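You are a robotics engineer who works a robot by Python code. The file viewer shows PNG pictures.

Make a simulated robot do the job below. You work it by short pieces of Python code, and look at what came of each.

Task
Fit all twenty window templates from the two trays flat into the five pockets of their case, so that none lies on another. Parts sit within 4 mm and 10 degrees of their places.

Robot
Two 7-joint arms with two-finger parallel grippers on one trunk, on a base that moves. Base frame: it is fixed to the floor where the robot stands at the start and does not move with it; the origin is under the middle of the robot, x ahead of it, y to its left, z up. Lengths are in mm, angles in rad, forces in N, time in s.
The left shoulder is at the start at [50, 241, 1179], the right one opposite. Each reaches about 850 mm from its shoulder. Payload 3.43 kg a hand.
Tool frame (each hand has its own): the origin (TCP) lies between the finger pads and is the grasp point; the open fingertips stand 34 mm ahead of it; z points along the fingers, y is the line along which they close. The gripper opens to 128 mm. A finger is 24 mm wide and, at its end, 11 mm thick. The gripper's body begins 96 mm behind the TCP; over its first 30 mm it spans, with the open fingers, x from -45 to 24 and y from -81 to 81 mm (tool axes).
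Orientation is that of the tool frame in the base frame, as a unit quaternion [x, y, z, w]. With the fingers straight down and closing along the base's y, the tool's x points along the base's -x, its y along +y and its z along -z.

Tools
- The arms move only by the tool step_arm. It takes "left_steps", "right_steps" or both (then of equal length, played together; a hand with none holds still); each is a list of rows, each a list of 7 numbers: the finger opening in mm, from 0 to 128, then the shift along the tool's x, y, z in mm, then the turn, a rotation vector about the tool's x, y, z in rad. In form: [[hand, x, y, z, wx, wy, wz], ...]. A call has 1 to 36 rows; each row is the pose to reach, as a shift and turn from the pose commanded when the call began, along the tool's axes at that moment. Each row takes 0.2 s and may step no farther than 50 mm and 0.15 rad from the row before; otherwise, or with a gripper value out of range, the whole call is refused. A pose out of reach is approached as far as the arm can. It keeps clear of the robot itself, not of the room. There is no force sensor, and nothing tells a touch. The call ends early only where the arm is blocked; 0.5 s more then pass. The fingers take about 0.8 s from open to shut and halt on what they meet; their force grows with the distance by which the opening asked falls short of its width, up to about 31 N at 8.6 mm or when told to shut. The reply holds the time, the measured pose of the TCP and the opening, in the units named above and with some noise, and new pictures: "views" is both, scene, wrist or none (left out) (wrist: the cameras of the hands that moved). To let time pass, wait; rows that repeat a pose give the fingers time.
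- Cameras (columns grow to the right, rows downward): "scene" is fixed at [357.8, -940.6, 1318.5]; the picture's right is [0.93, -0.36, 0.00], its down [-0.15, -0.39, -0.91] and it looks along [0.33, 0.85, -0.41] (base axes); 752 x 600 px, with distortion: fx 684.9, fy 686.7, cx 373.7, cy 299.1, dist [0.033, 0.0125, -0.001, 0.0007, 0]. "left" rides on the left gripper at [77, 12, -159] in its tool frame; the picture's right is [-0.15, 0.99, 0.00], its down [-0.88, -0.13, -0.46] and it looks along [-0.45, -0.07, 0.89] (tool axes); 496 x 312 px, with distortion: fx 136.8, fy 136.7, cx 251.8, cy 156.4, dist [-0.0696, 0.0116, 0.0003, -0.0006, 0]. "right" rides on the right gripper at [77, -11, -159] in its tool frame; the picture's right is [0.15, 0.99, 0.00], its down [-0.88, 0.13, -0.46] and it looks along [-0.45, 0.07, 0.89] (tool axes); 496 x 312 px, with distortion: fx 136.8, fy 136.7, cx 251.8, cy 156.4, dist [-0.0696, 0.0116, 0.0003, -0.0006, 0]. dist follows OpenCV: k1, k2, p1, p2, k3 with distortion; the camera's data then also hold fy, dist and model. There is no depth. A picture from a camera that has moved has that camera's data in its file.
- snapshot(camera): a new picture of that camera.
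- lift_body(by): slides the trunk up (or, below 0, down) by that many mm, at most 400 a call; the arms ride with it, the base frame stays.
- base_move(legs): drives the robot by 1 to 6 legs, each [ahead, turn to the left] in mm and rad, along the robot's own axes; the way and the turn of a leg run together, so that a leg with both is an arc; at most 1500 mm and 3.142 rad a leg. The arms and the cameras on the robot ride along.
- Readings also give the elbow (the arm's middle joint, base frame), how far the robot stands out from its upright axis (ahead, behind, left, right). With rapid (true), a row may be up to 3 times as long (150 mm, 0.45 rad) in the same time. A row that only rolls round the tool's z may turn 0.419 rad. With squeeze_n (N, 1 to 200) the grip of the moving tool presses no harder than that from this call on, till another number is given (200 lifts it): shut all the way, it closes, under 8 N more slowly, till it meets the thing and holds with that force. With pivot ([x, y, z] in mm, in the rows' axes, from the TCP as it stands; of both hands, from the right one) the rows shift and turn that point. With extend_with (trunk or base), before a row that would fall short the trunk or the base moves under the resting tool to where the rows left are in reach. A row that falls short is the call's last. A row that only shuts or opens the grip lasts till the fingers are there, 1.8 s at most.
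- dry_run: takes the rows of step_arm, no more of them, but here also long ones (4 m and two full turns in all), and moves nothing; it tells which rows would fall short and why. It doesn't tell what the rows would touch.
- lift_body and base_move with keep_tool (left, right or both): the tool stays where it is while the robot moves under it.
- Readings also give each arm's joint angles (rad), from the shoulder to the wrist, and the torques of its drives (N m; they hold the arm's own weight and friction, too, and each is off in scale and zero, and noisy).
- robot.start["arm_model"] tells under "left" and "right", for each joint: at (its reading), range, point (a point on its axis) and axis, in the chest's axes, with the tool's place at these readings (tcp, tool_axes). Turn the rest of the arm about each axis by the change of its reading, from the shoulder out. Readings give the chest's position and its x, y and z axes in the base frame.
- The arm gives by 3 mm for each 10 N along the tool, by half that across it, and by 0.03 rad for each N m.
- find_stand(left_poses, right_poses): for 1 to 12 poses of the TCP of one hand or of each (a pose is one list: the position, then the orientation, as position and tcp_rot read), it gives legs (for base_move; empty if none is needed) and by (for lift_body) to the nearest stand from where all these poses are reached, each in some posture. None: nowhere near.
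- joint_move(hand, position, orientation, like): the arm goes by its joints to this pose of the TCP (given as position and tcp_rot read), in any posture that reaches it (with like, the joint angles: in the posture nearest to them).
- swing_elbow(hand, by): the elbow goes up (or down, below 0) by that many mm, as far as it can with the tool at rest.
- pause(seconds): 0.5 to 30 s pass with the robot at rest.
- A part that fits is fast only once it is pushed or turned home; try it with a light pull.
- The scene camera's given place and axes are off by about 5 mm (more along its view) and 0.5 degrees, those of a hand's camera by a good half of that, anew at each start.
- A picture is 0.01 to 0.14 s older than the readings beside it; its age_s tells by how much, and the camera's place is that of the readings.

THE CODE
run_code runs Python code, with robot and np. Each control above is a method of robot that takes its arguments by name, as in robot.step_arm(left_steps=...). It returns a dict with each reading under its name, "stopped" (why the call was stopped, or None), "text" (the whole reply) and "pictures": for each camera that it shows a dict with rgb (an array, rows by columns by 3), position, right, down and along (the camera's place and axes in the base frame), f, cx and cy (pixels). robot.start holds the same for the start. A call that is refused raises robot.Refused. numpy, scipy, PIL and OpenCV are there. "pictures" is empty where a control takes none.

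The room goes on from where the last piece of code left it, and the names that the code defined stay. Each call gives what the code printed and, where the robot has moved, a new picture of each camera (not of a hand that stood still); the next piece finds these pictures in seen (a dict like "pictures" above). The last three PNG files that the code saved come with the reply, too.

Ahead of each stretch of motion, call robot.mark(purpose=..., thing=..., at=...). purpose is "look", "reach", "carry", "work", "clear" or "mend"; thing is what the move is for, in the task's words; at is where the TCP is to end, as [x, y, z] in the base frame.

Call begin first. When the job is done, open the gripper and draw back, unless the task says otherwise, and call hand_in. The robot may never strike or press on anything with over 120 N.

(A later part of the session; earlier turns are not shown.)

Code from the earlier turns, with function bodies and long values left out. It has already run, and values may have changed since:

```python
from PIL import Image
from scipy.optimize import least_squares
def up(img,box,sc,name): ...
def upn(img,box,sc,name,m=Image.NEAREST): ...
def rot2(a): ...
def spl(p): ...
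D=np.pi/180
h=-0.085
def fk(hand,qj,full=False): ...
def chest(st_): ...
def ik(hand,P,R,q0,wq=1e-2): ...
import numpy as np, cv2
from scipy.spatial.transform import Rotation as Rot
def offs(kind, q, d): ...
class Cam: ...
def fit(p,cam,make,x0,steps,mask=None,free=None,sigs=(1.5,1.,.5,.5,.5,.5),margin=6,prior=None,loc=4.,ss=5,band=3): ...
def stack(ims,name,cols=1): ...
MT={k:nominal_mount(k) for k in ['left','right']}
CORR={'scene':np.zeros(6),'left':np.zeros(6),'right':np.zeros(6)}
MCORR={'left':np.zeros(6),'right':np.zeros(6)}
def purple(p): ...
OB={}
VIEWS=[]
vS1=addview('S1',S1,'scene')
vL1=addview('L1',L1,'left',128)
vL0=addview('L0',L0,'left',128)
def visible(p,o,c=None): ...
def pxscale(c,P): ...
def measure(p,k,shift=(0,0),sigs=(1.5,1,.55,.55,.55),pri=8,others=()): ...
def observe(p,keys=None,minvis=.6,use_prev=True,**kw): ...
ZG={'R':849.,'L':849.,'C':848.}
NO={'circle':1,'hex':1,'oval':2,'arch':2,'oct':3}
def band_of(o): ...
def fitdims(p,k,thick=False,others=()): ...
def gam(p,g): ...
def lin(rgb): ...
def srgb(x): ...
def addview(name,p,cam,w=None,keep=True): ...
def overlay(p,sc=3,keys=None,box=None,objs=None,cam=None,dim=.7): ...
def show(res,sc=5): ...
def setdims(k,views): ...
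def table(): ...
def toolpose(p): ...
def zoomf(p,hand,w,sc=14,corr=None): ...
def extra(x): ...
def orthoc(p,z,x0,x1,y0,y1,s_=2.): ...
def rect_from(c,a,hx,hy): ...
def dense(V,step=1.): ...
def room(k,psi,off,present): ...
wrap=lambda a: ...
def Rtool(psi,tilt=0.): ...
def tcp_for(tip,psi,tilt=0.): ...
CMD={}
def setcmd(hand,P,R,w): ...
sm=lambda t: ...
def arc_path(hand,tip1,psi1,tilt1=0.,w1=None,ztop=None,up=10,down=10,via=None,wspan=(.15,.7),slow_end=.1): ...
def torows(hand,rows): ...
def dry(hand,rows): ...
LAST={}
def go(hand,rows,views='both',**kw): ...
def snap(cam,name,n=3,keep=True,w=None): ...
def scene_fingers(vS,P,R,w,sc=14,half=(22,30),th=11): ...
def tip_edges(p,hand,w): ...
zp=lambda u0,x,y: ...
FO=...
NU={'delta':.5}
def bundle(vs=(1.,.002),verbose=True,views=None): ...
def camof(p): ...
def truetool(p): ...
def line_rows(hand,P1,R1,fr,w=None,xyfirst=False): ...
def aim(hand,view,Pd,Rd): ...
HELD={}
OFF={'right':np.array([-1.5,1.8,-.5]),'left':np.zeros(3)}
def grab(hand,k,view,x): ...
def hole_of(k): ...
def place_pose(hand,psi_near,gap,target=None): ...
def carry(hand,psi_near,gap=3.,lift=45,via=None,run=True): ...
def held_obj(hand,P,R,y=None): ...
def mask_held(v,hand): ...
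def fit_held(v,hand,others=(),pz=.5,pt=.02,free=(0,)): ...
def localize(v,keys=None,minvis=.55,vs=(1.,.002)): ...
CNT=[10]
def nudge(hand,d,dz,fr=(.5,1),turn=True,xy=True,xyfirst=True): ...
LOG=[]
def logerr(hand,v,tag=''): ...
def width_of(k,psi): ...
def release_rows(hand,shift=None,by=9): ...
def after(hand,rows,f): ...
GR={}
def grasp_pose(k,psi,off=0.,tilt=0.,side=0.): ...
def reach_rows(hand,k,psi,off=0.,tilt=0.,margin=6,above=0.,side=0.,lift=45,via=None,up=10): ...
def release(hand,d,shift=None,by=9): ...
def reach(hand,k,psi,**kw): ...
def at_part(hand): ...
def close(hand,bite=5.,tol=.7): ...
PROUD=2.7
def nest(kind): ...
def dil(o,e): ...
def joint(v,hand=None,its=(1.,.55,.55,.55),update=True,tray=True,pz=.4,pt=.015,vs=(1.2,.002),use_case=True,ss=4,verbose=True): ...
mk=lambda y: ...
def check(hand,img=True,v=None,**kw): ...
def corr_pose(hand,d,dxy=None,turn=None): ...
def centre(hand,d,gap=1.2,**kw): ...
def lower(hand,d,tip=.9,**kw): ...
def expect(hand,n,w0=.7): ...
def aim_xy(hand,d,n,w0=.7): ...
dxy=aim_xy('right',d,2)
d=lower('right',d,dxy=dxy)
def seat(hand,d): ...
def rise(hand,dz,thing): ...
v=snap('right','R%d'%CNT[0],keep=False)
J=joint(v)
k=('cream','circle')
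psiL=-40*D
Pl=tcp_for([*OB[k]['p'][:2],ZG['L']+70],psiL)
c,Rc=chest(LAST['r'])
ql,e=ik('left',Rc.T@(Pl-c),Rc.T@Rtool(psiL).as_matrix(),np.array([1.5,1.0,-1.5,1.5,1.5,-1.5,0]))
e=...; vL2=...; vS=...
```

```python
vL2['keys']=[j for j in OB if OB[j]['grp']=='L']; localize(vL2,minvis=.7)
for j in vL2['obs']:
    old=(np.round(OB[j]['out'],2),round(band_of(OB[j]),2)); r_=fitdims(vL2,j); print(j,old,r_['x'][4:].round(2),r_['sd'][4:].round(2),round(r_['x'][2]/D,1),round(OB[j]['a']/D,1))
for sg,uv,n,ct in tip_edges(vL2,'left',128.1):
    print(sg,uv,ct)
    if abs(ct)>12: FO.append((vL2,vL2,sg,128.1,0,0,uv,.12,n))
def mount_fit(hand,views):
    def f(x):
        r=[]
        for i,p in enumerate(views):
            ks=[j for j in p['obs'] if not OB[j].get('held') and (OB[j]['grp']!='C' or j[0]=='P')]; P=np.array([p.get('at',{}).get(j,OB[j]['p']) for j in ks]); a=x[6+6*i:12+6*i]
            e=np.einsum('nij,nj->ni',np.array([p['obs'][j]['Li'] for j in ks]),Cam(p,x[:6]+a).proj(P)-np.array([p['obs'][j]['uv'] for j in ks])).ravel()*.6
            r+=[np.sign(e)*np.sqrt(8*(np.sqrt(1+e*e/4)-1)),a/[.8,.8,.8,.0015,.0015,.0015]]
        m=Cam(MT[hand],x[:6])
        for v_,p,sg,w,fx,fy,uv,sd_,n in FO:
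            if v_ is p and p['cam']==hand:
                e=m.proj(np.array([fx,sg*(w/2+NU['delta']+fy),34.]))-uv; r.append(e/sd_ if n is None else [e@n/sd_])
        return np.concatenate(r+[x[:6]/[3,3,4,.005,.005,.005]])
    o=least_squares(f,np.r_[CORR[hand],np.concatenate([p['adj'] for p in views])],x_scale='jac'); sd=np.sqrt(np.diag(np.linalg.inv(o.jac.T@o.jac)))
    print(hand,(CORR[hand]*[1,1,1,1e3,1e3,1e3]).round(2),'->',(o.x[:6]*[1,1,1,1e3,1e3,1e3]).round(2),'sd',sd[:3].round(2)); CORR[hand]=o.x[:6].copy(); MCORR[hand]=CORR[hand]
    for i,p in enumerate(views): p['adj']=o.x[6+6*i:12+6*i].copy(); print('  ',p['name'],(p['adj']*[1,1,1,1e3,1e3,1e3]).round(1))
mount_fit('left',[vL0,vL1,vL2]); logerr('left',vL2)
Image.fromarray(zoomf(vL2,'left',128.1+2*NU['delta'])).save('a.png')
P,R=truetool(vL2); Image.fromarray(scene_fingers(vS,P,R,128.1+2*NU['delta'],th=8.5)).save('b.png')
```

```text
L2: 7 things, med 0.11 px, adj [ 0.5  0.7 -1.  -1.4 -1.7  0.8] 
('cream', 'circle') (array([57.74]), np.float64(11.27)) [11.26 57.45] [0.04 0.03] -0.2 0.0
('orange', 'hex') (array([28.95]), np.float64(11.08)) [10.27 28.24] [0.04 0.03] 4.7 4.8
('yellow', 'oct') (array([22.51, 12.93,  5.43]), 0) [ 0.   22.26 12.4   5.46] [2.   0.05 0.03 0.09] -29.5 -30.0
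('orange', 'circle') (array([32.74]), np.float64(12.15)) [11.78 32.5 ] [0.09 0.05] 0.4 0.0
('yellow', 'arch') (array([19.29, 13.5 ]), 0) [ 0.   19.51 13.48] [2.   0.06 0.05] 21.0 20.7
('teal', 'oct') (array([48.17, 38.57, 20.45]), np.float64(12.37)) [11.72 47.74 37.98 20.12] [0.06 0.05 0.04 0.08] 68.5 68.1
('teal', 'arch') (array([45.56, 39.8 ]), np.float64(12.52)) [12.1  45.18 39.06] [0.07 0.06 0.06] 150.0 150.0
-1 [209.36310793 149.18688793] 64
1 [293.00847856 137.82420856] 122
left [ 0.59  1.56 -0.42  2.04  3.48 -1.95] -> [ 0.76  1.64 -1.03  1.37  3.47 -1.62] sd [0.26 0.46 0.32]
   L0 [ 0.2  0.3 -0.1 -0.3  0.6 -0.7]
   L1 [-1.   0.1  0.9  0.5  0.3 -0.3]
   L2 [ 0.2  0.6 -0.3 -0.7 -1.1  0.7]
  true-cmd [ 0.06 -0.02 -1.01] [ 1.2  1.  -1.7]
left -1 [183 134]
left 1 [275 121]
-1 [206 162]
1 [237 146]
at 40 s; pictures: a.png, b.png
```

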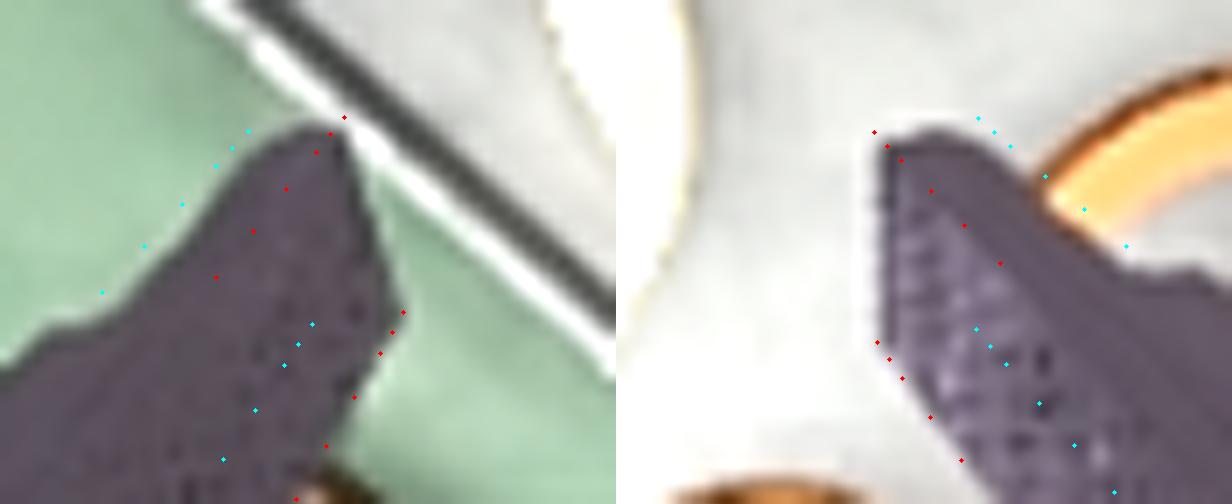

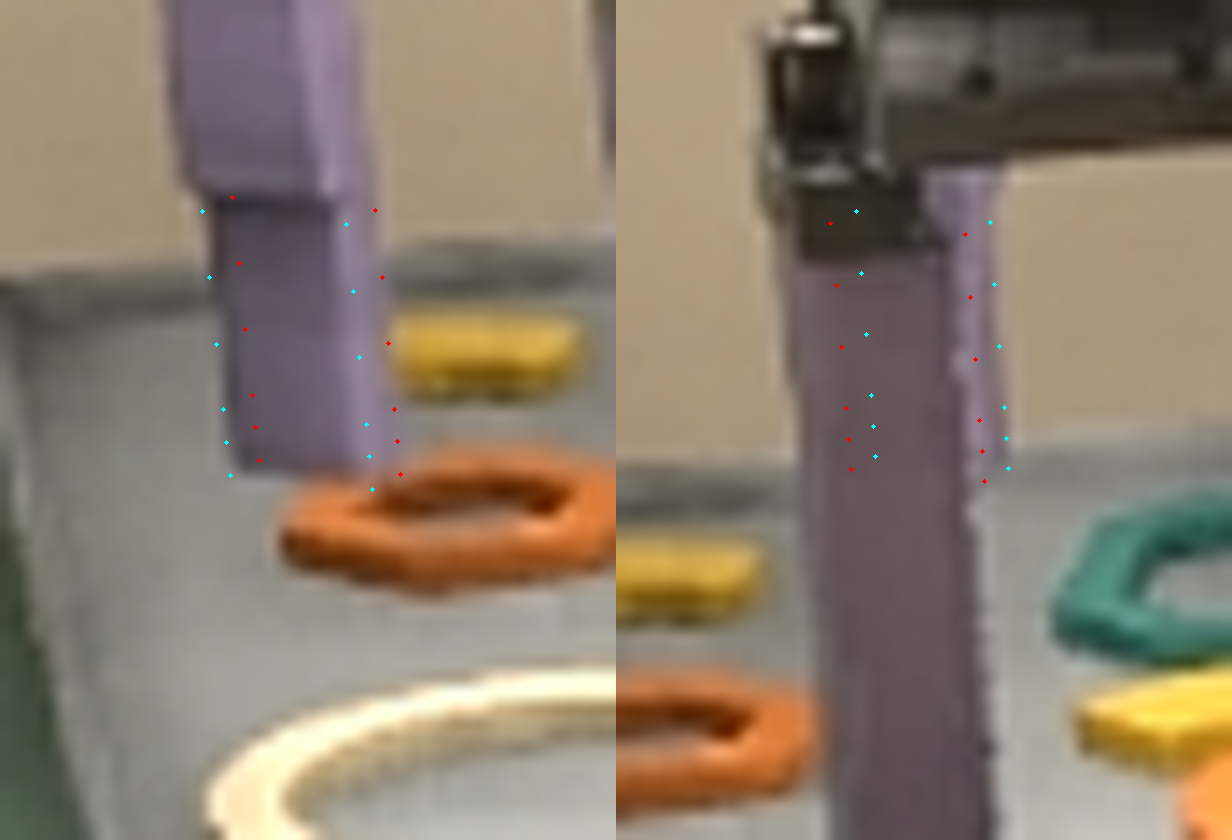

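```python
for j in vL2['obs']: setdims(j,[vL2,vS1])
def at_part(hand,dims=True):
    g=GR[hand]; k=g['k']; CNT[0]+=1; v=snap(hand,hand[0].upper()+str(CNT[0]),keep=False)
    joint(v,its=(1.5,1.,.55,.55),use_case=False); logerr(hand,v); o=OB[k]
    r_=fitdims(v,k); print('  size',np.round(o['out'],2),round(band_of(o),2),'->',r_['x'][5:].round(2),r_['x'][4].round(2),'at',(r_['x'][:2]-o['p'][:2]).round(2))
    if dims:
        no=NO[o['kind']]; b=.3*band_of(o)+.7*r_['x'][4]; o['out']=list(.3*np.array(o['out'][:no])+.7*r_['x'][5:])+list(o['out'][no:])
        if o.get('inn') is not None: o['inn']=offs(o['kind'],o['out'],b)
    P,R=truetool(v); Pw,Rw=grasp_pose(k,g['psi'],g['off'],g['tilt'],g['side']); e=Pw-P
    print('  to grasp (tool axes)',(R.T@e).round(2),'rot',((Rw*Rot.from_matrix(R).inv()).as_rotvec()*1e3).round(1))
    stack([show(r_,4)],'g.png'); g.update(v=v,e=e); return v
def close(hand,bite=5.,tol=.8):
    g=GR[hand]; k=g['k']; c=CMD[hand]; e=g['e'].copy(); w=width_of(k,g['psi']); rows=[]; P=c['P']
    if abs(e[2])>tol or np.linalg.norm(e[:2])>2.2:
        P=P+e*.8; rows+=line_rows(hand,P,c['R'],[1],w=min(c['w'],w+7))
    go(hand,rows+line_rows(hand,P,c['R'],[1],w=w-bite),views='wrist')
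    CNT[0]+=1; v=snap(hand,hand[0].upper()+str(CNT[0]),keep=False); sd0=OB[k]['sd']; p0=OB[k]['p'].copy()
    OB[k]['sd']=np.array([2,2,.05]); joint(v,its=(1.,.55,.55),use_case=False); logerr(hand,v)
    r_=measure(v,k); grab(hand,k,v,r_['x']); OB[k]['held']=True; g['v2']=v
    print('  width',round(w,1),'read',LAST['r'][hand+'_width'],'part moved',(r_['x'][:2]-p0[:2]).round(2))
    return v
OFF['left']=np.array([0,0,-.5])
k=('cream','circle'); P,R=grasp_pose(k,psiL); GR['left']=dict(k=k,psi=psiL,off=0,tilt=0,side=0)
rows=line_rows('left',P-OFF['left'],R,[.1,.35,.65,.87,.97,1],xyfirst=True)
robot.mark(purpose='reach',thing='cream circle window template',at=[float(v) for v in P]); go('left',rows); v=at_part('left')
```

```text
t 41.4 rows 6 w 128.1 stopped None | tcp [614.7 523.9 882.6] err [ 0.33  1.45 -1.04] rot err [0.9 3.3 0.3] read-cam [-1.7 -0.3  1. ]
  q [1.365, 0.915, -1.506, 1.862, 1.422, -1.513, 0.103] elbow [392.6, 724.0, 1139.5] chest [214.2, 217.0, 1180.9]
  L21: 5 groups adj [-1.8  0.3  0.2  1.1  2.7  2.5] sd [0.1  0.1  0.09] last step 0.13 moved {('cream', 'circle'): [0.05, 0.32, 0.0], ('orange', 'hex'): [0.41, -0.08, -1.0], ('yellow', 'arch'): [0.46, -0.06, 2.49], ('teal', 'oct'): [0.48, -0.22, 1.56]}
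  true-cmd [-0.47  0.4  -1.19] [ 4.1  1.4 -0.6]
  size [57.38] 11.18 -> [57.38] 11.25 at [-0.09  0.12]
  to grasp (tool axes) [-0.45  0.28 -0.69] rot [-4.1 -1.4  0.6]
at 41 s; pictures: scene, left, g.png
```

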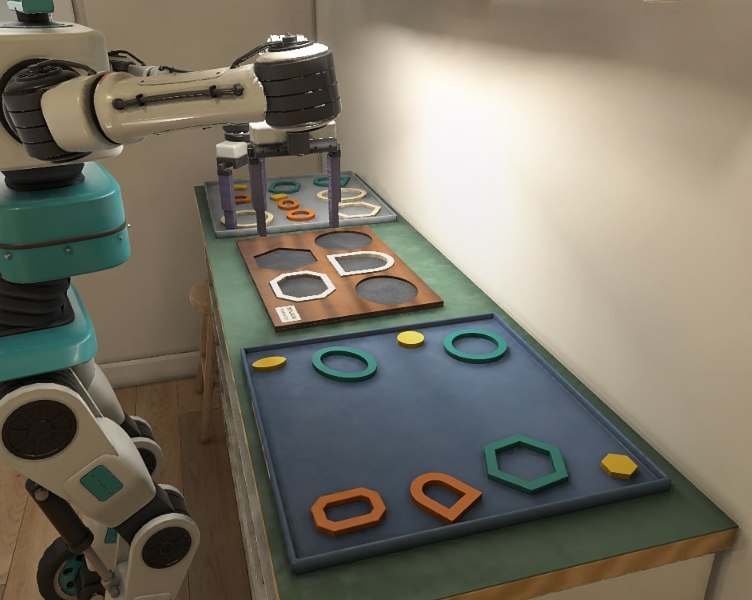

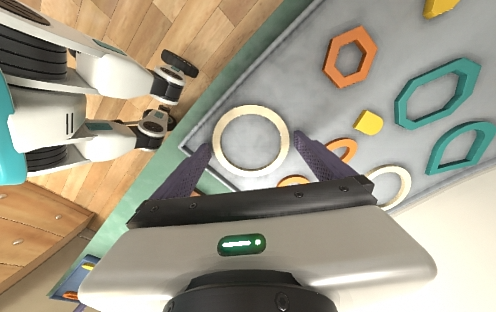

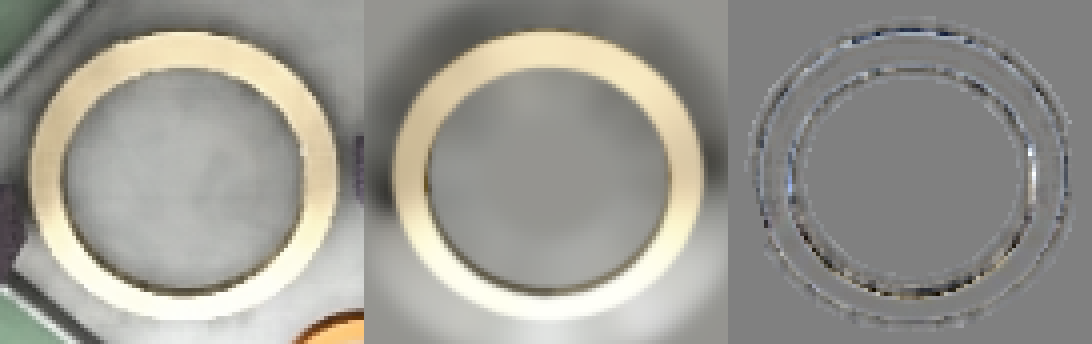

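```python
v=close('left')
def lift_rows(hand,dz):
    c=CMD[hand]; n=max(4,int(np.ceil(dz/24))+1); return line_rows(hand,c['P']+[0,0,dz],c['R'],sm(np.arange(1,n+1)/n))
def turn_base(by):
    r0=LAST['r']; r_=robot.base_move(legs=[[0,by]]); LAST['r']=r_
    print(r_['text'])
    c0,R0_=chest(r0); c1,R1_=chest(r_); a=np.arctan2(R1_[1,0],R1_[0,0])-np.arctan2(R0_[1,0],R0_[0,0]); Rz=Rot.from_euler('z',a)
    for hd_ in ('left','right'):
        c=CMD[hd_]; P=Rz.apply(c['P']-c0)+c1; P[2]=c['P'][2]; print(hd_,'rides to',P.round(1),'read',r_[hd_+'_position'])
        CMD[hd_]=dict(c,P=P,R=Rz*c['R'],psi=c['psi']+a)
    return r_
robot.mark(purpose='carry',thing='cream circle window template',at=[718,242,933])
go('left',lift_rows('left',50),views='none')
r_=turn_base(-0.6)
CNT[0]+=1; v=snap('left','L%d'%CNT[0],keep=False); mask_held(v,'left'); Image.fromarray(overlay(v,3,keys=[j for j in OB if not OB[j].get('held')])).save('a.png')
```

```text
t 42.4 rows 1 w 114.3 stopped None | tcp [614.7 523.9 882.5] err [ 0.35  1.45 -1.14] rot err [0.9 3.3 0.6] read-cam [-1.7 -0.3  1. ]
  q [1.365, 0.915, -1.506, 1.862, 1.422, -1.513, 0.103] elbow [392.6, 724.0, 1139.5] chest [214.1, 217.0, 1180.9]
  L22: 5 groups adj [-1.3  0.4  0.6  1.3  1.9  1.7] sd [0.1  0.11 0.09] last step 0.21 moved {}
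  true-cmd [-0.09  0.46 -1.56] [ 3.5  2.4 -0.1]
in hand [-0.33  0.11 28.64] tips below top 5.36
  width 114.8 read 114.3 part moved [0.11 0.12]
t 43.7 rows 4 w 114.3 stopped None
  q [1.443, 0.922, -1.443, 1.892, 1.504, -1.62, 0.117] elbow [393.1, 725.5, 1158.0] chest [214.1, 217.0, 1180.9]
t: 46.0
left_position: [716.3, 233.4, 934.3]
left_tcp_rot: [0.611, 0.791, 0.0, 0.0]
left_width: 114.3
left_joint angles: [1.443, 0.922, -1.442, 1.89, 1.506, -1.621, 0.115]
left_joint torques: [16.85, 0.07, 4.32, 0.31, 0.0, -0.21, 0.06]
left_elbow: [650.8, 527.6, 1159.3]
right_position: [485.2, -107.8, 988.0]
right_tcp_rot: [0.899, 0.438, 0.001, 0.001]
right_width: 110.2
right_joint angles: [1.752, 0.787, -1.632, 2.056, -1.429, 1.569, -0.113]
right_joint torques: [10.53, -1.18, 6.0, -0.22, 0.05, -0.1, -0.02]
right_elbow: [259.5, -308.4, 1218.6]
trunk travel left (down, up): [-352.0, 49.0]
robot x, y, heading: [214.1, 216.3, -0.472]
stands out: [504.0, 280.0, 541.0, 507.0]
chest position: [214.1, 216.9, 1180.9]
chest axes: [[0.8911, -0.4539, 0.0], [0.4539, 0.8911, 0.0001], [0.0, -0.0001, 1.0]]
left rides to [717.3 233.1 933.6] read [716.3, 233.4, 934.3]
right rides to [ 485.8 -108.9  988. ] read [485.2, -107.8, 988.0]
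at 46 s; pictures: scene, right, left, a.png
```

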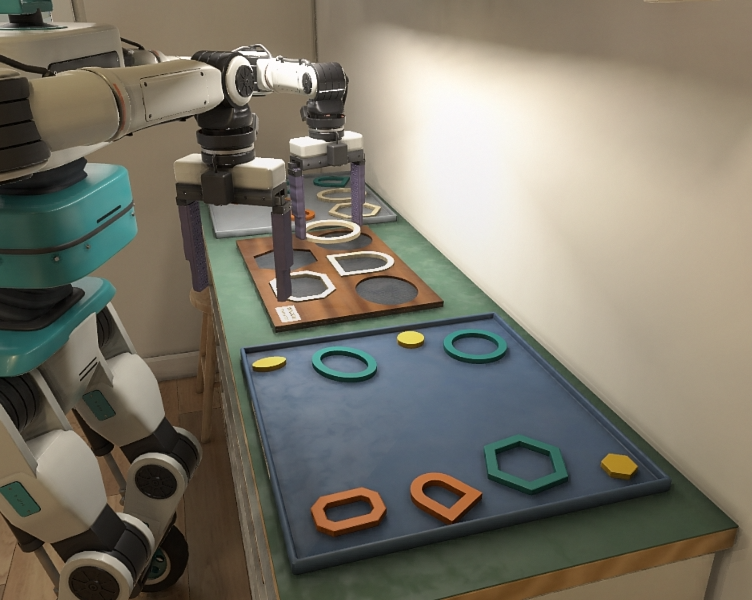

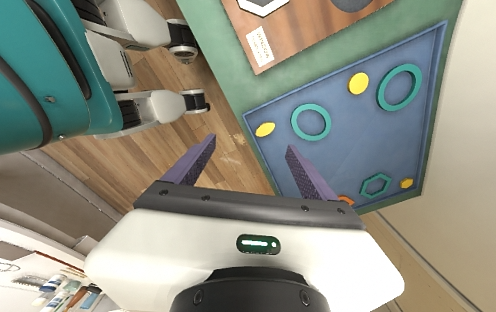

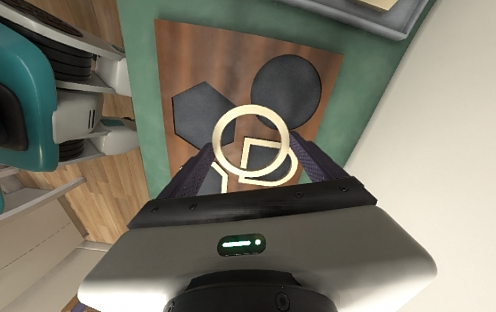

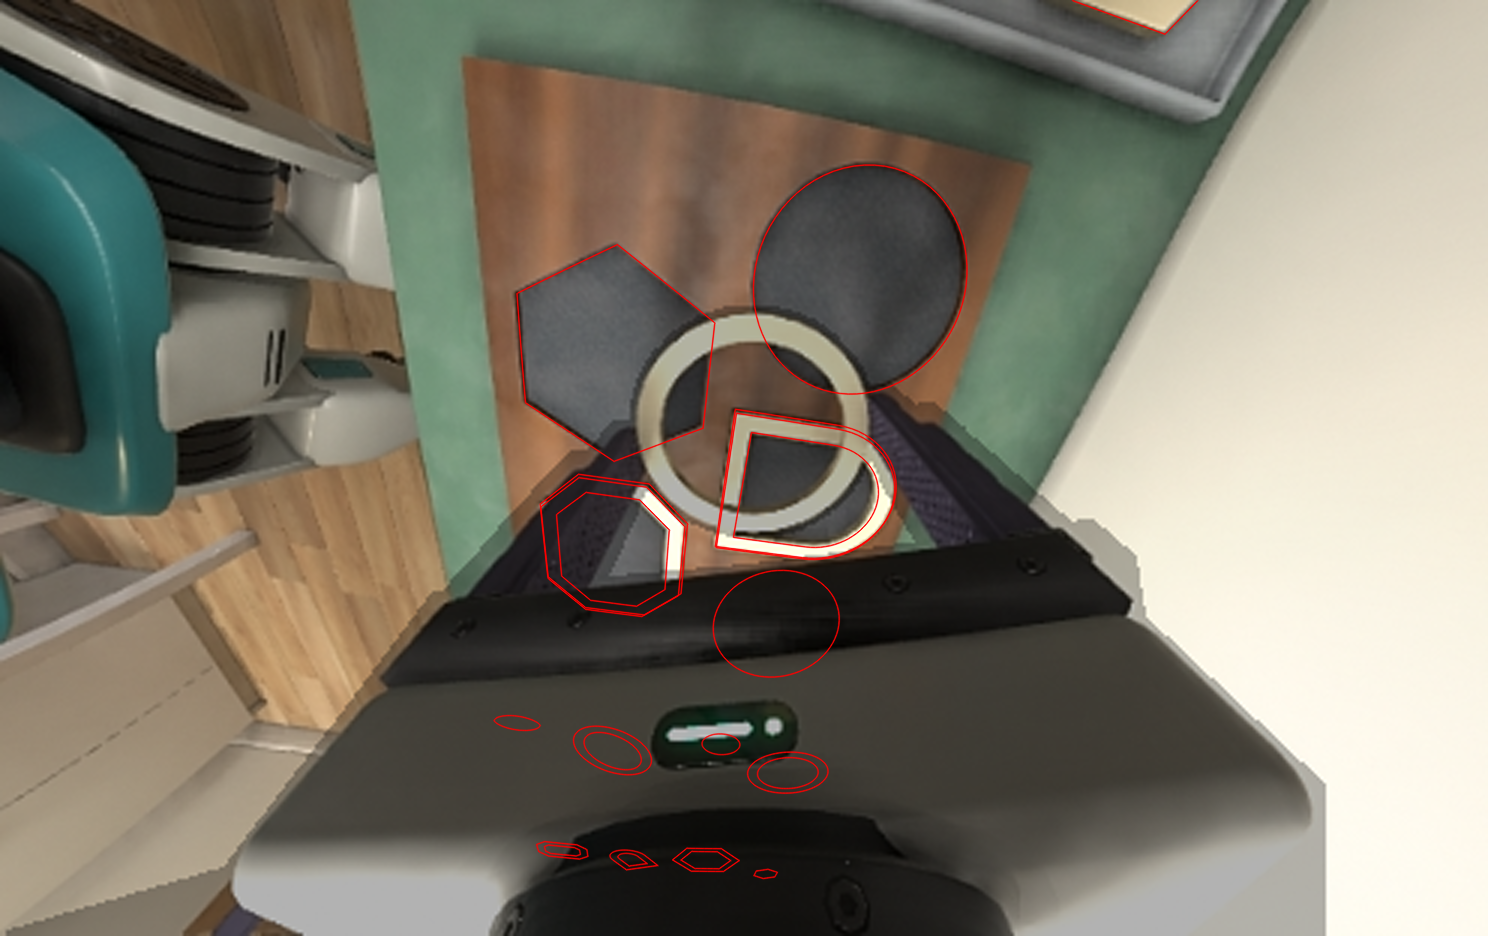

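```python
v['fmask']=v['mask']; Hs_=HELD.pop('left'); J=joint(v); HELD['left']=Hs_; e=logerr('left',v)
tu=lambda P:rot2(-h)@(np.array(P)[:2]-[476,0])
Wp=camof(v).onz(np.array([[1320/3-.5,0],[1035/3-.5,495/3-.5]]),842.5); print(Wp.round(),[tu(p).round() for p in Wp])
for j in [('P','circle'),('P','hex')]: print(j,fitdims(v,j)['x'].round(2),OB[j]['p'].round(2),np.round(OB[j]['out'],2))
OFF['left']=.6*e+.4*np.array([0,0,-1.])
carry('left',CMD['left']['psi'],gap=2.5,lift=25); d=check('left')
```

```text
L23: 4 groups adj [ 0.3  0.4 -0.1 -1.3  2.2  2. ] sd [0.14 0.13 0.14] last step 0.05 moved {}
  true-cmd [-2.07  0.47  0.3 ] [ 2.3 -3.3  2.2]
[[958. 456. 842.]
 [930. 185. 842.]] [array([442., 495.]), array([437., 223.])]
('P', 'circle') [766.09 305.16  -0.01   4.89   0.    59.02] [766.05 305.22 852.52] [58.91]
('P', 'hex') [630.76 249.44   1.53   4.9    0.    55.62] [630.72 249.36 852.52] [55.67]
t 47.7 rows 7 w 114.3 stopped None | tcp [763.8 306.5 892.5] err [-3.26  1.26  0.96] rot err [ 0.8 -1.7  1.6] read-cam [1.3 0.8 0.9]
  q [1.346, 1.086, -1.447, 1.787, 1.452, -1.522, -0.147] elbow [630.7, 572.7, 1148.5] chest [214.2, 217.0, 1180.9]
  L24: 3 groups adj [ 0.5  0.8  0.7  1.8  0.3 -1.6] sd [0.13 0.12 0.15] last step 0.2 moved {}
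  to hole [ 1.26 -0.31] (pocket [ 1.26 -0.31]) turn 0.0 mrad; bottom 3.32 over rim; tips 5.44; part tilt [ 6. -4.] slip [ 0.014  0.004 -0.001  0.    -0.005 -0.01 ] [1s]
  true-cmd [-2.6   0.56  0.6 ] [ 2.6 -1.1  3.1]
at 48 s; pictures: scene, left, h.png
```

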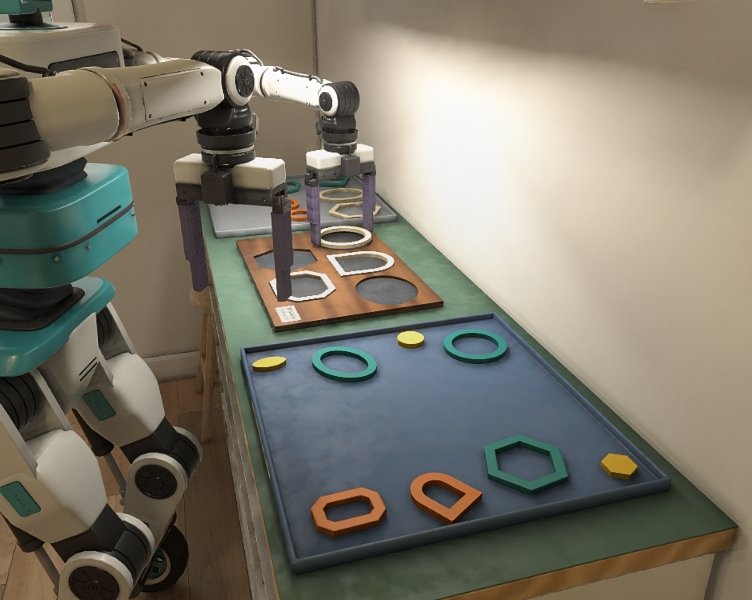

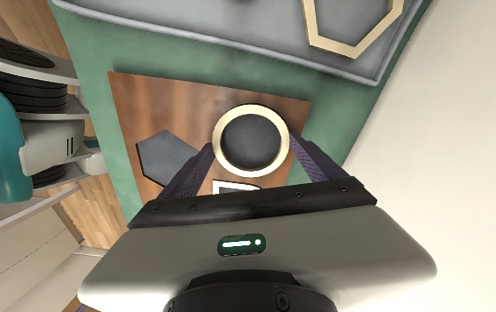

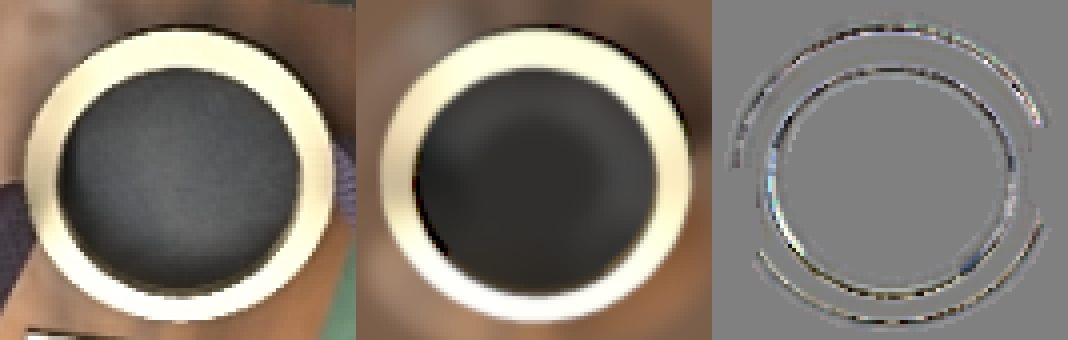

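```python
OFF['left']=np.array([-2.1,.5,.2])
def lower(hand,d,tip=.8,n=1,**kw):
    m,e=expect(hand,n); kw.setdefault('dxy',d['d']+(e-m)[:2])
    P,R=corr_pose(hand,d,**kw); dz=tip-d['tip']+(e-m)[2]; z1=-max(0,d['gap']-1.5); rows=[]
    if np.linalg.norm(P-CMD[hand]['P'])>.45: rows+=line_rows(hand,P+[0,0,z1],R,[1])
    rows+=line_rows(hand,P+[0,0,(dz+z1)/2],R,[1])+line_rows(hand,P+[0,0,dz],R,[1])
    go(hand,rows,views='wrist'); return check(hand)
d=lower('left',d,tip=.6,n=2)
```

```text
t 48.7 rows 3 w 114.3 stopped None | tcp [765.7 304.9 888.6] err [-2.34 -0.04  1.73] rot err [ 2.5  2.1 -1.5] read-cam [0.  0.9 0.2]
  q [1.339, 1.08, -1.449, 1.777, 1.449, -1.515, -0.152] elbow [629.3, 568.8, 1143.9] chest [214.1, 217.1, 1180.9]
  L25: 3 groups adj [ 0.1 -0.2  0.1  0.7  1.9 -0.8] sd [0.13 0.1  0.14] last step 0.2 moved {}
  to hole [-0.14  0.19] (pocket [-0.14  0.19]) turn 0.0 mrad; bottom -0.38 over rim; tips 1.79; part tilt [ 5. -6.] slip [ 0.037 -0.04  -0.03   0.    -0.008 -0.011] [2s]
  true-cmd [-1.9   0.24  1.49] [3.3 0.9 0.1]
at 49 s; pictures: scene, left, h.png
```

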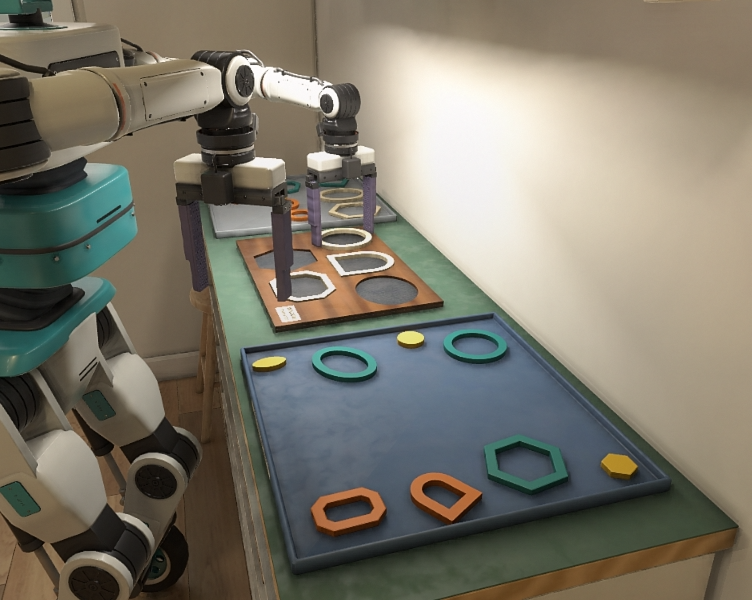

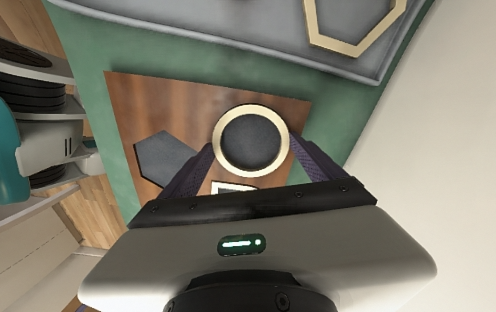

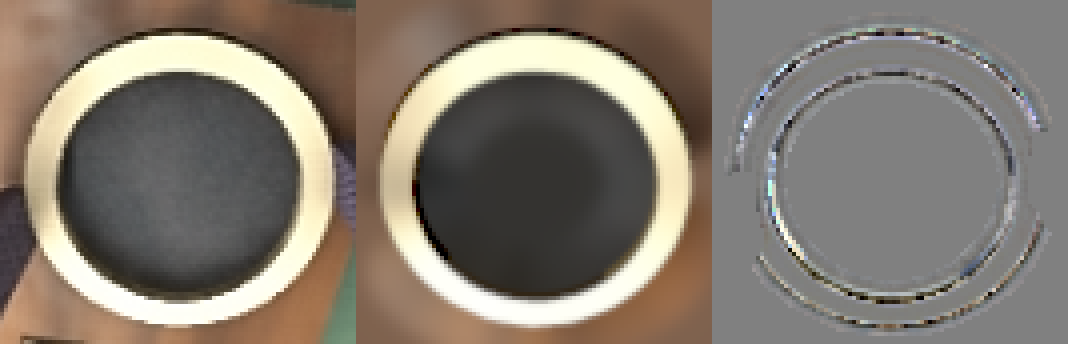

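```python
print(LAST['r']['left_joint torques'])
release('left',d,by=8)
OFF['left']=np.array([-1.6,.3,.5])
k=('cream','oval'); v=reach('left',k,OB[k]['a'])
up(robot.snapshot(camera='scene')['pictures']['scene']['rgb'],(235,190,450,335),7,'a.png')
```

```text
[14.07, 0.09, 3.74, 0.74, 0.42, 0.19, 0.07]
t 49.5 rows 1 w 122.1 stopped None
  q [1.337, 1.079, -1.45, 1.778, 1.445, -1.513, -0.15] elbow [632.6, 569.1, 1147.3] chest [214.1, 217.0, 1180.9]
t 53.0 rows 15 w 113.3 stopped None | tcp [869.8 623.6 883.9] err [-2.26 -0.02  1.3 ] rot err [-0.4  1.2  1.3] read-cam [ 0.6 -0.3  1.6]
  q [1.264, 1.374, -1.382, 1.035, 1.578, -1.443, 0.042] elbow [573.3, 640.5, 1158.5] chest [214.5, 217.2, 1178.9]
  L26: 8 groups adj [-0.6 -0.1 -0.2  0.6  1.1  0.7] sd [0.08 0.07 0.06] last step 0.08 moved {('cream', 'circle'): [-0.43, -1.34, 0.0], ('cream', 'hex'): [0.31, 0.43, 0.12], ('cream', 'oval'): [0.15, -0.32, -1.91]}
  true-cmd [-2.65 -0.32  1.35] [1.  1.5 1.2]
  size [61.31 50.63  0.  ] 10.37 -> [61.46 50.45] 11.26 at [-0.07  0.28]
  to grasp (tool axes) [-1.17  0.4   0.84] rot [-1.  -1.5 -1.2]
at 53 s; pictures: scene, left, g.png, a.png
```

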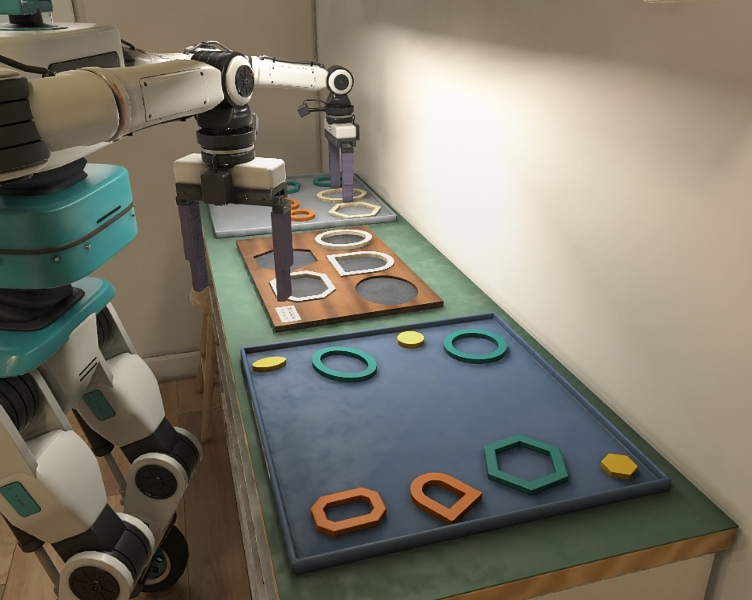

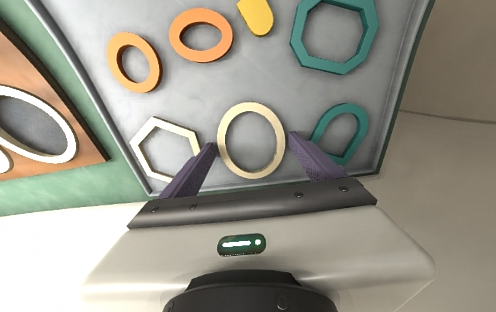

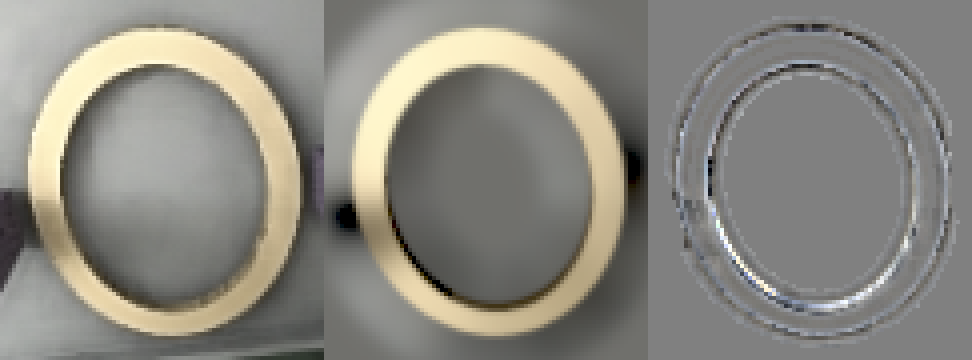

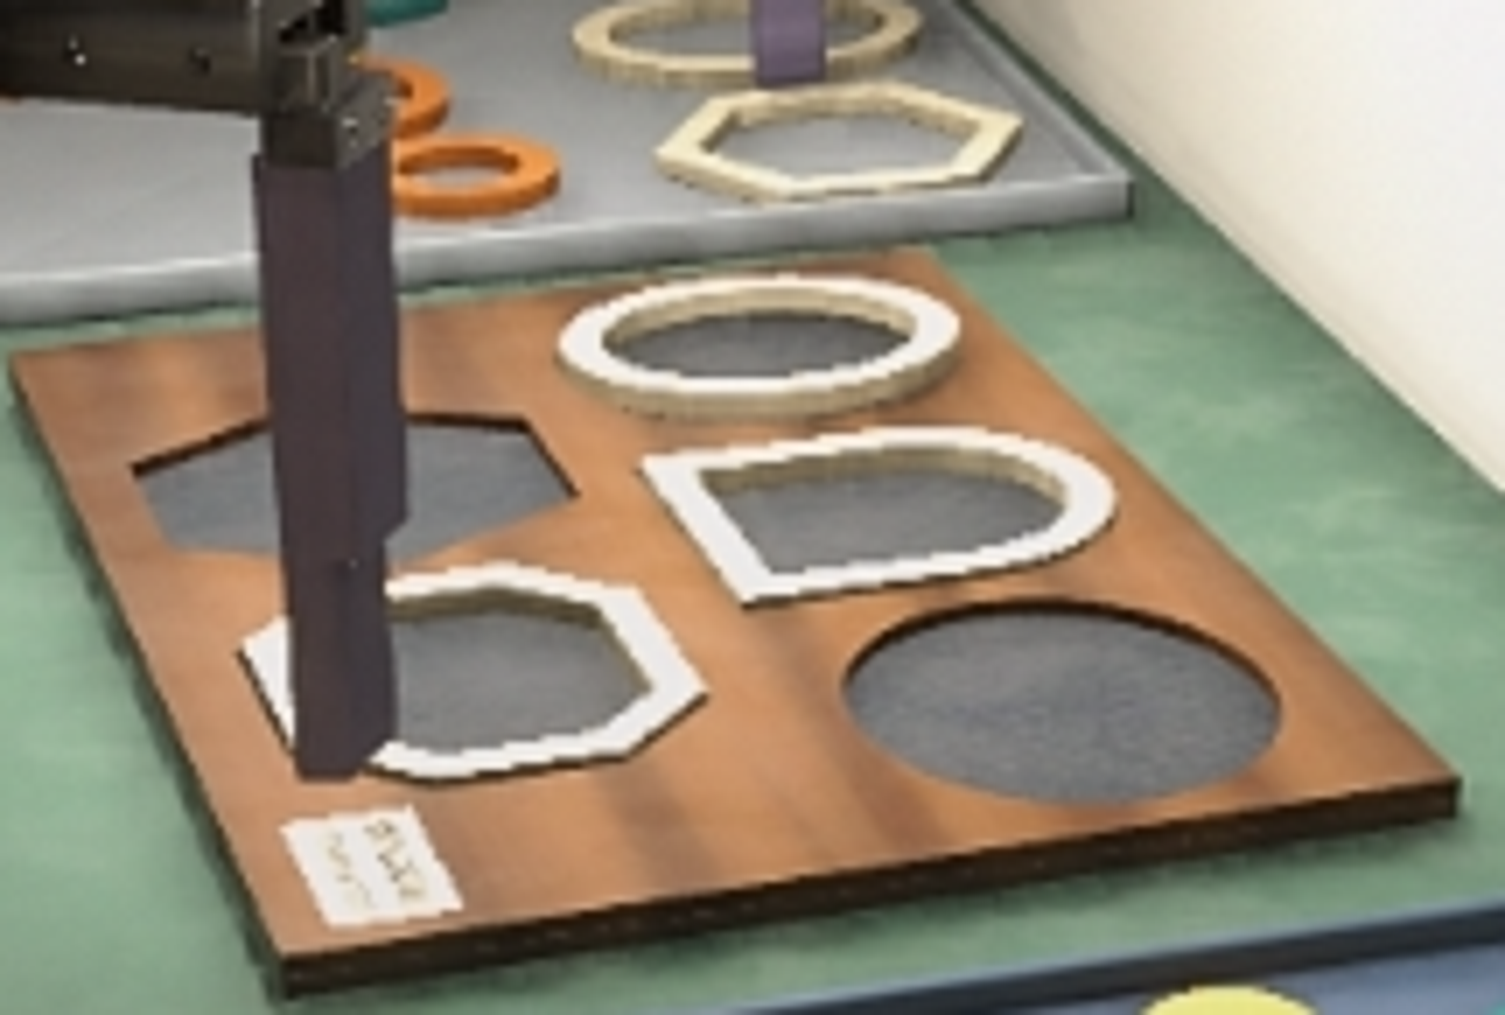

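```python
vL25=d['v']; vL26=v; vS6=snap('scene','S6',n=6,keep=False); o=OB['cream','circle']; pk=OB['P','circle']; print(pk['p'],o['p'],d['ob']['p'])
def mk(y): return [dict(o,p=np.array(y[:3]),R=Rot.from_rotvec([y[3],y[4],0]).as_matrix(),layer=1),pk]
x0=np.r_[pk['p'][:2]+[0,-1.5],ZG['C']+5,-.04,0]
ra=fit(vS6,camof(vS6),mk,x0,[.5,1,.5,.01,.01],mask=vS6['mask'],prior=[2,2,2,.05,.05],free=[0],sigs=(1,.55,.55,.55,.55,.55,.55)); print(ra['x'].round(3),ra['sd'].round(3))
rb=fit(vL26,camof(vL26),mk,x0,[.5,.5,.5,.01,.01],mask=vL26['mask'],prior=[2,2,2,.05,.05],free=[0],sigs=(1,.55,.55,.55,.55,.55,.55)); print(rb['x'].round(3),rb['sd'].round(3))
stack([show(ra,7),show(rb,4)],'a.png')
upn(vL25['srgb'],(195,92,310,190),12,'b.png',Image.BICUBIC)
print([(l_[1],l_[3].round(2)) for l_ in LOG[-6:]])
```

```text
[766.0865414  305.11725666 852.52368904] [765.82177981 303.70600437 855.22368904] [766.25005431 305.04628662 859.74180414]
[766.169 305.179 858.547  -0.056  -0.005] [0.107 0.229 0.091 0.001 0.001]
[765.992 304.136 858.519  -0.059  -0.003] [0.029 0.089 0.054 0.    0.001]
[('L21', array([-0.47,  0.4 , -1.19])), ('L22', array([-0.09,  0.46, -1.56])), ('L23', array([-2.07,  0.47,  0.3 ])), ('L24', array([-2.6 ,  0.56,  0.6 ])), ('L25', array([-1.9 ,  0.24,  1.49])), ('L26', array([-2.65, -0.32,  1.35]))]
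at 53 s; pictures: a.png, b.png
```

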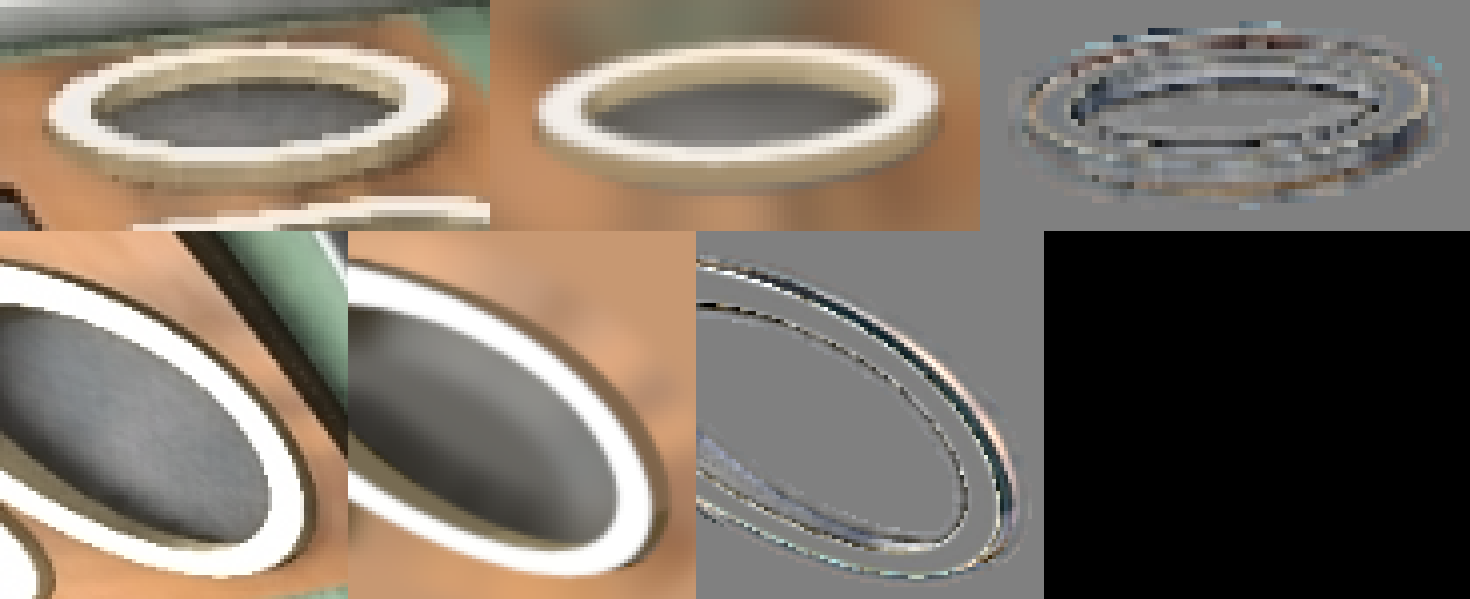

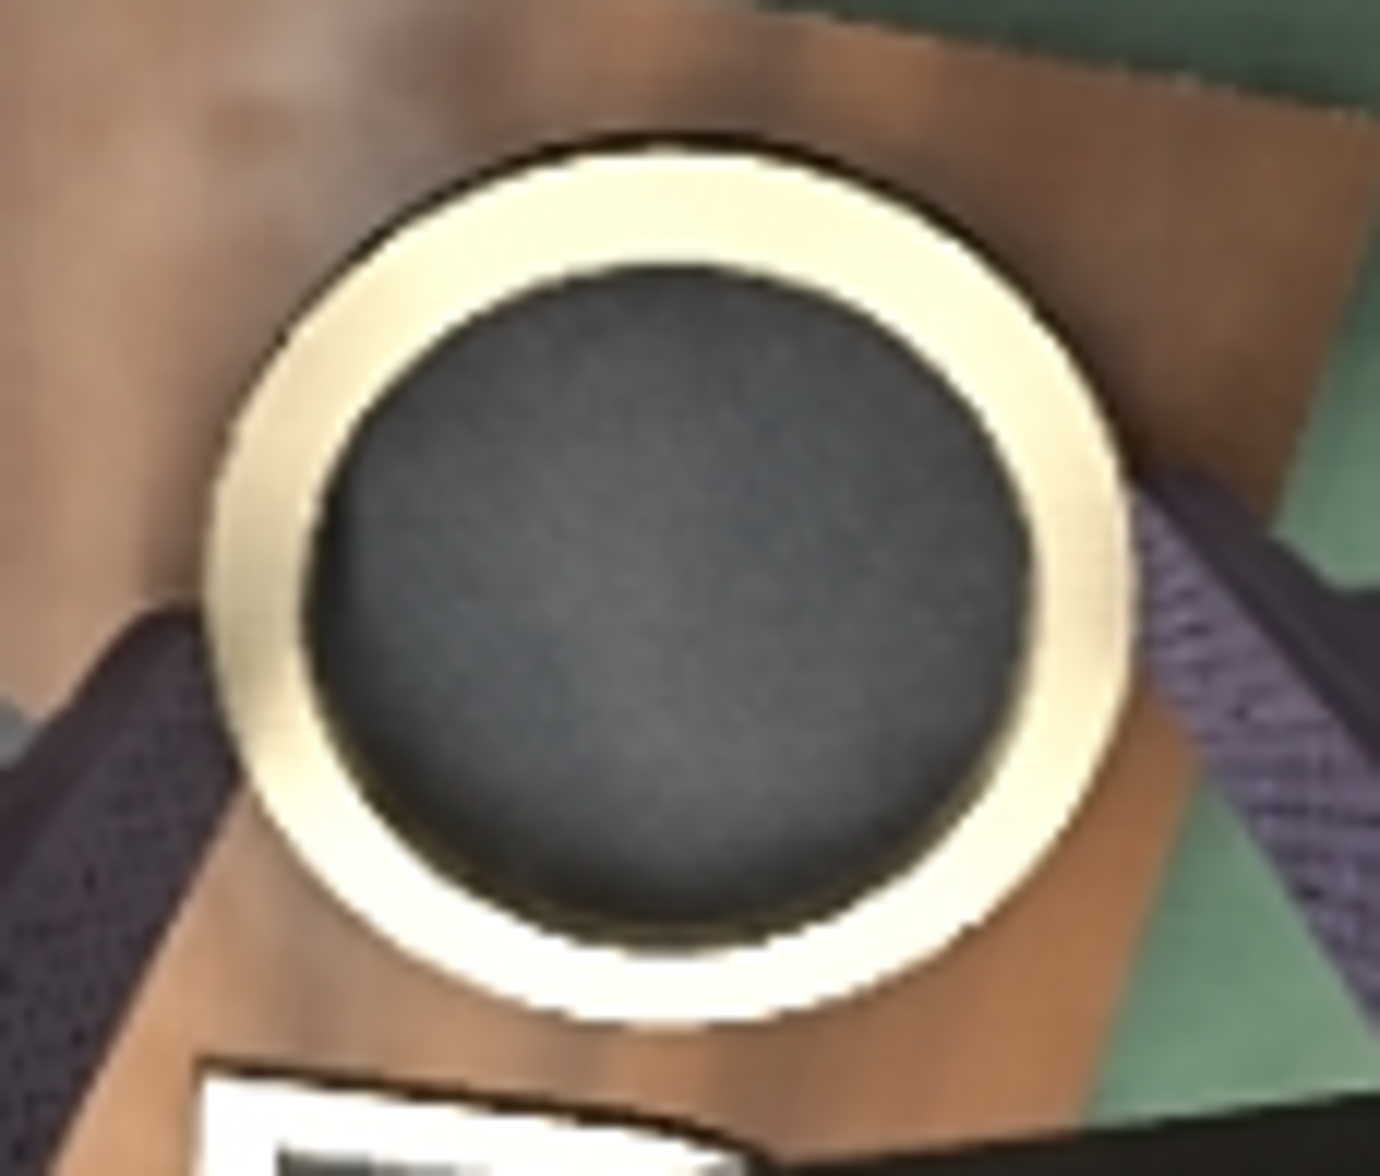

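```python
o=OB['cream','circle']; o['p']=np.array([766.05,304.3,858.5]); o['R']=Rot.from_rotvec([-.058,-.004,0]).as_matrix(); o['layer']=1; o['sd']=np.array([.5,.5,.01])
DEPTH=3.7
_go=go
def go(hand,rows,views='both',**kw):
    r_=_go(hand,rows,views,**kw); print('  torques',r_[hand+'_joint torques']); return r_
GR['left']['e'][2]+=.6
v=close('left')
OFF['left']=np.array([-2.2,.2,.9])
carry('left',-92*D,gap=2.5); d=check('left')
```

```text
t 53.9 rows 1 w 100.8 stopped None | tcp [869.9 623.6 883.8] err [-2.17 -0.    1.2 ] rot err [-0.3  1.2  1.3] read-cam [ 0.6 -0.3  1.5]
  q [1.264, 1.374, -1.384, 1.035, 1.578, -1.443, 0.042] elbow [573.3, 640.5, 1158.5] chest [214.6, 217.2, 1178.9]
  torques [11.42, 3.7, 3.67, -0.34, 0.05, -0.04, 0.04]
  L27: 8 groups adj [-0.3 -0.1 -0.   0.7  0.1  0.2] sd [0.07 0.07 0.05] last step 0.05 moved {('cream', 'circle'): [0.1, -0.49, 0.0], ('cream', 'oval'): [-0.1, -0.47, -1.87]}
  true-cmd [-2.46 -0.25  1.14] [0.1 1.8 1.2]
in hand [-1.04 -0.14 30.34] tips below top 3.66
  width 101.0 read 100.8 part moved [-0.04 -0.46]
t 57.8 rows 18 w 100.8 stopped None | tcp [754.8  45.2 890.4] err [-1.72  0.49 -1.63] rot err [-2.3  3.5  0.4] read-cam [ 1.5 -0.9  0.9]
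  q [1.414, 0.278, -1.478, 1.141, 1.415, -1.55, -0.255] elbow [665.4, 331.3, 1138.8] chest [214.7, 216.8, 1181.4]
  torques [22.75, -0.63, 3.75, 0.58, -0.01, -0.02, 0.0]
  L28: 4 groups adj [ 1.1  0.2 -0.1  0.3 -1.4 -0.8] sd [0.07 0.06 0.05] last step 0.14 moved {'case': [-0.33, 0.15, -0.39]}
  to hole [-1.02  0.15] (pocket [-1.02  0.15]) turn 4.0 mrad; bottom -0.11 over rim; tips 3.78; part tilt [ 7. -5.] slip [-0.138  0.033  0.232 -0.005 -0.004  0.151] [5s]
  true-cmd [-0.91  0.26 -1.48] [-1.8  5.1  0.5]
at 58 s; pictures: scene, left, h.png
```

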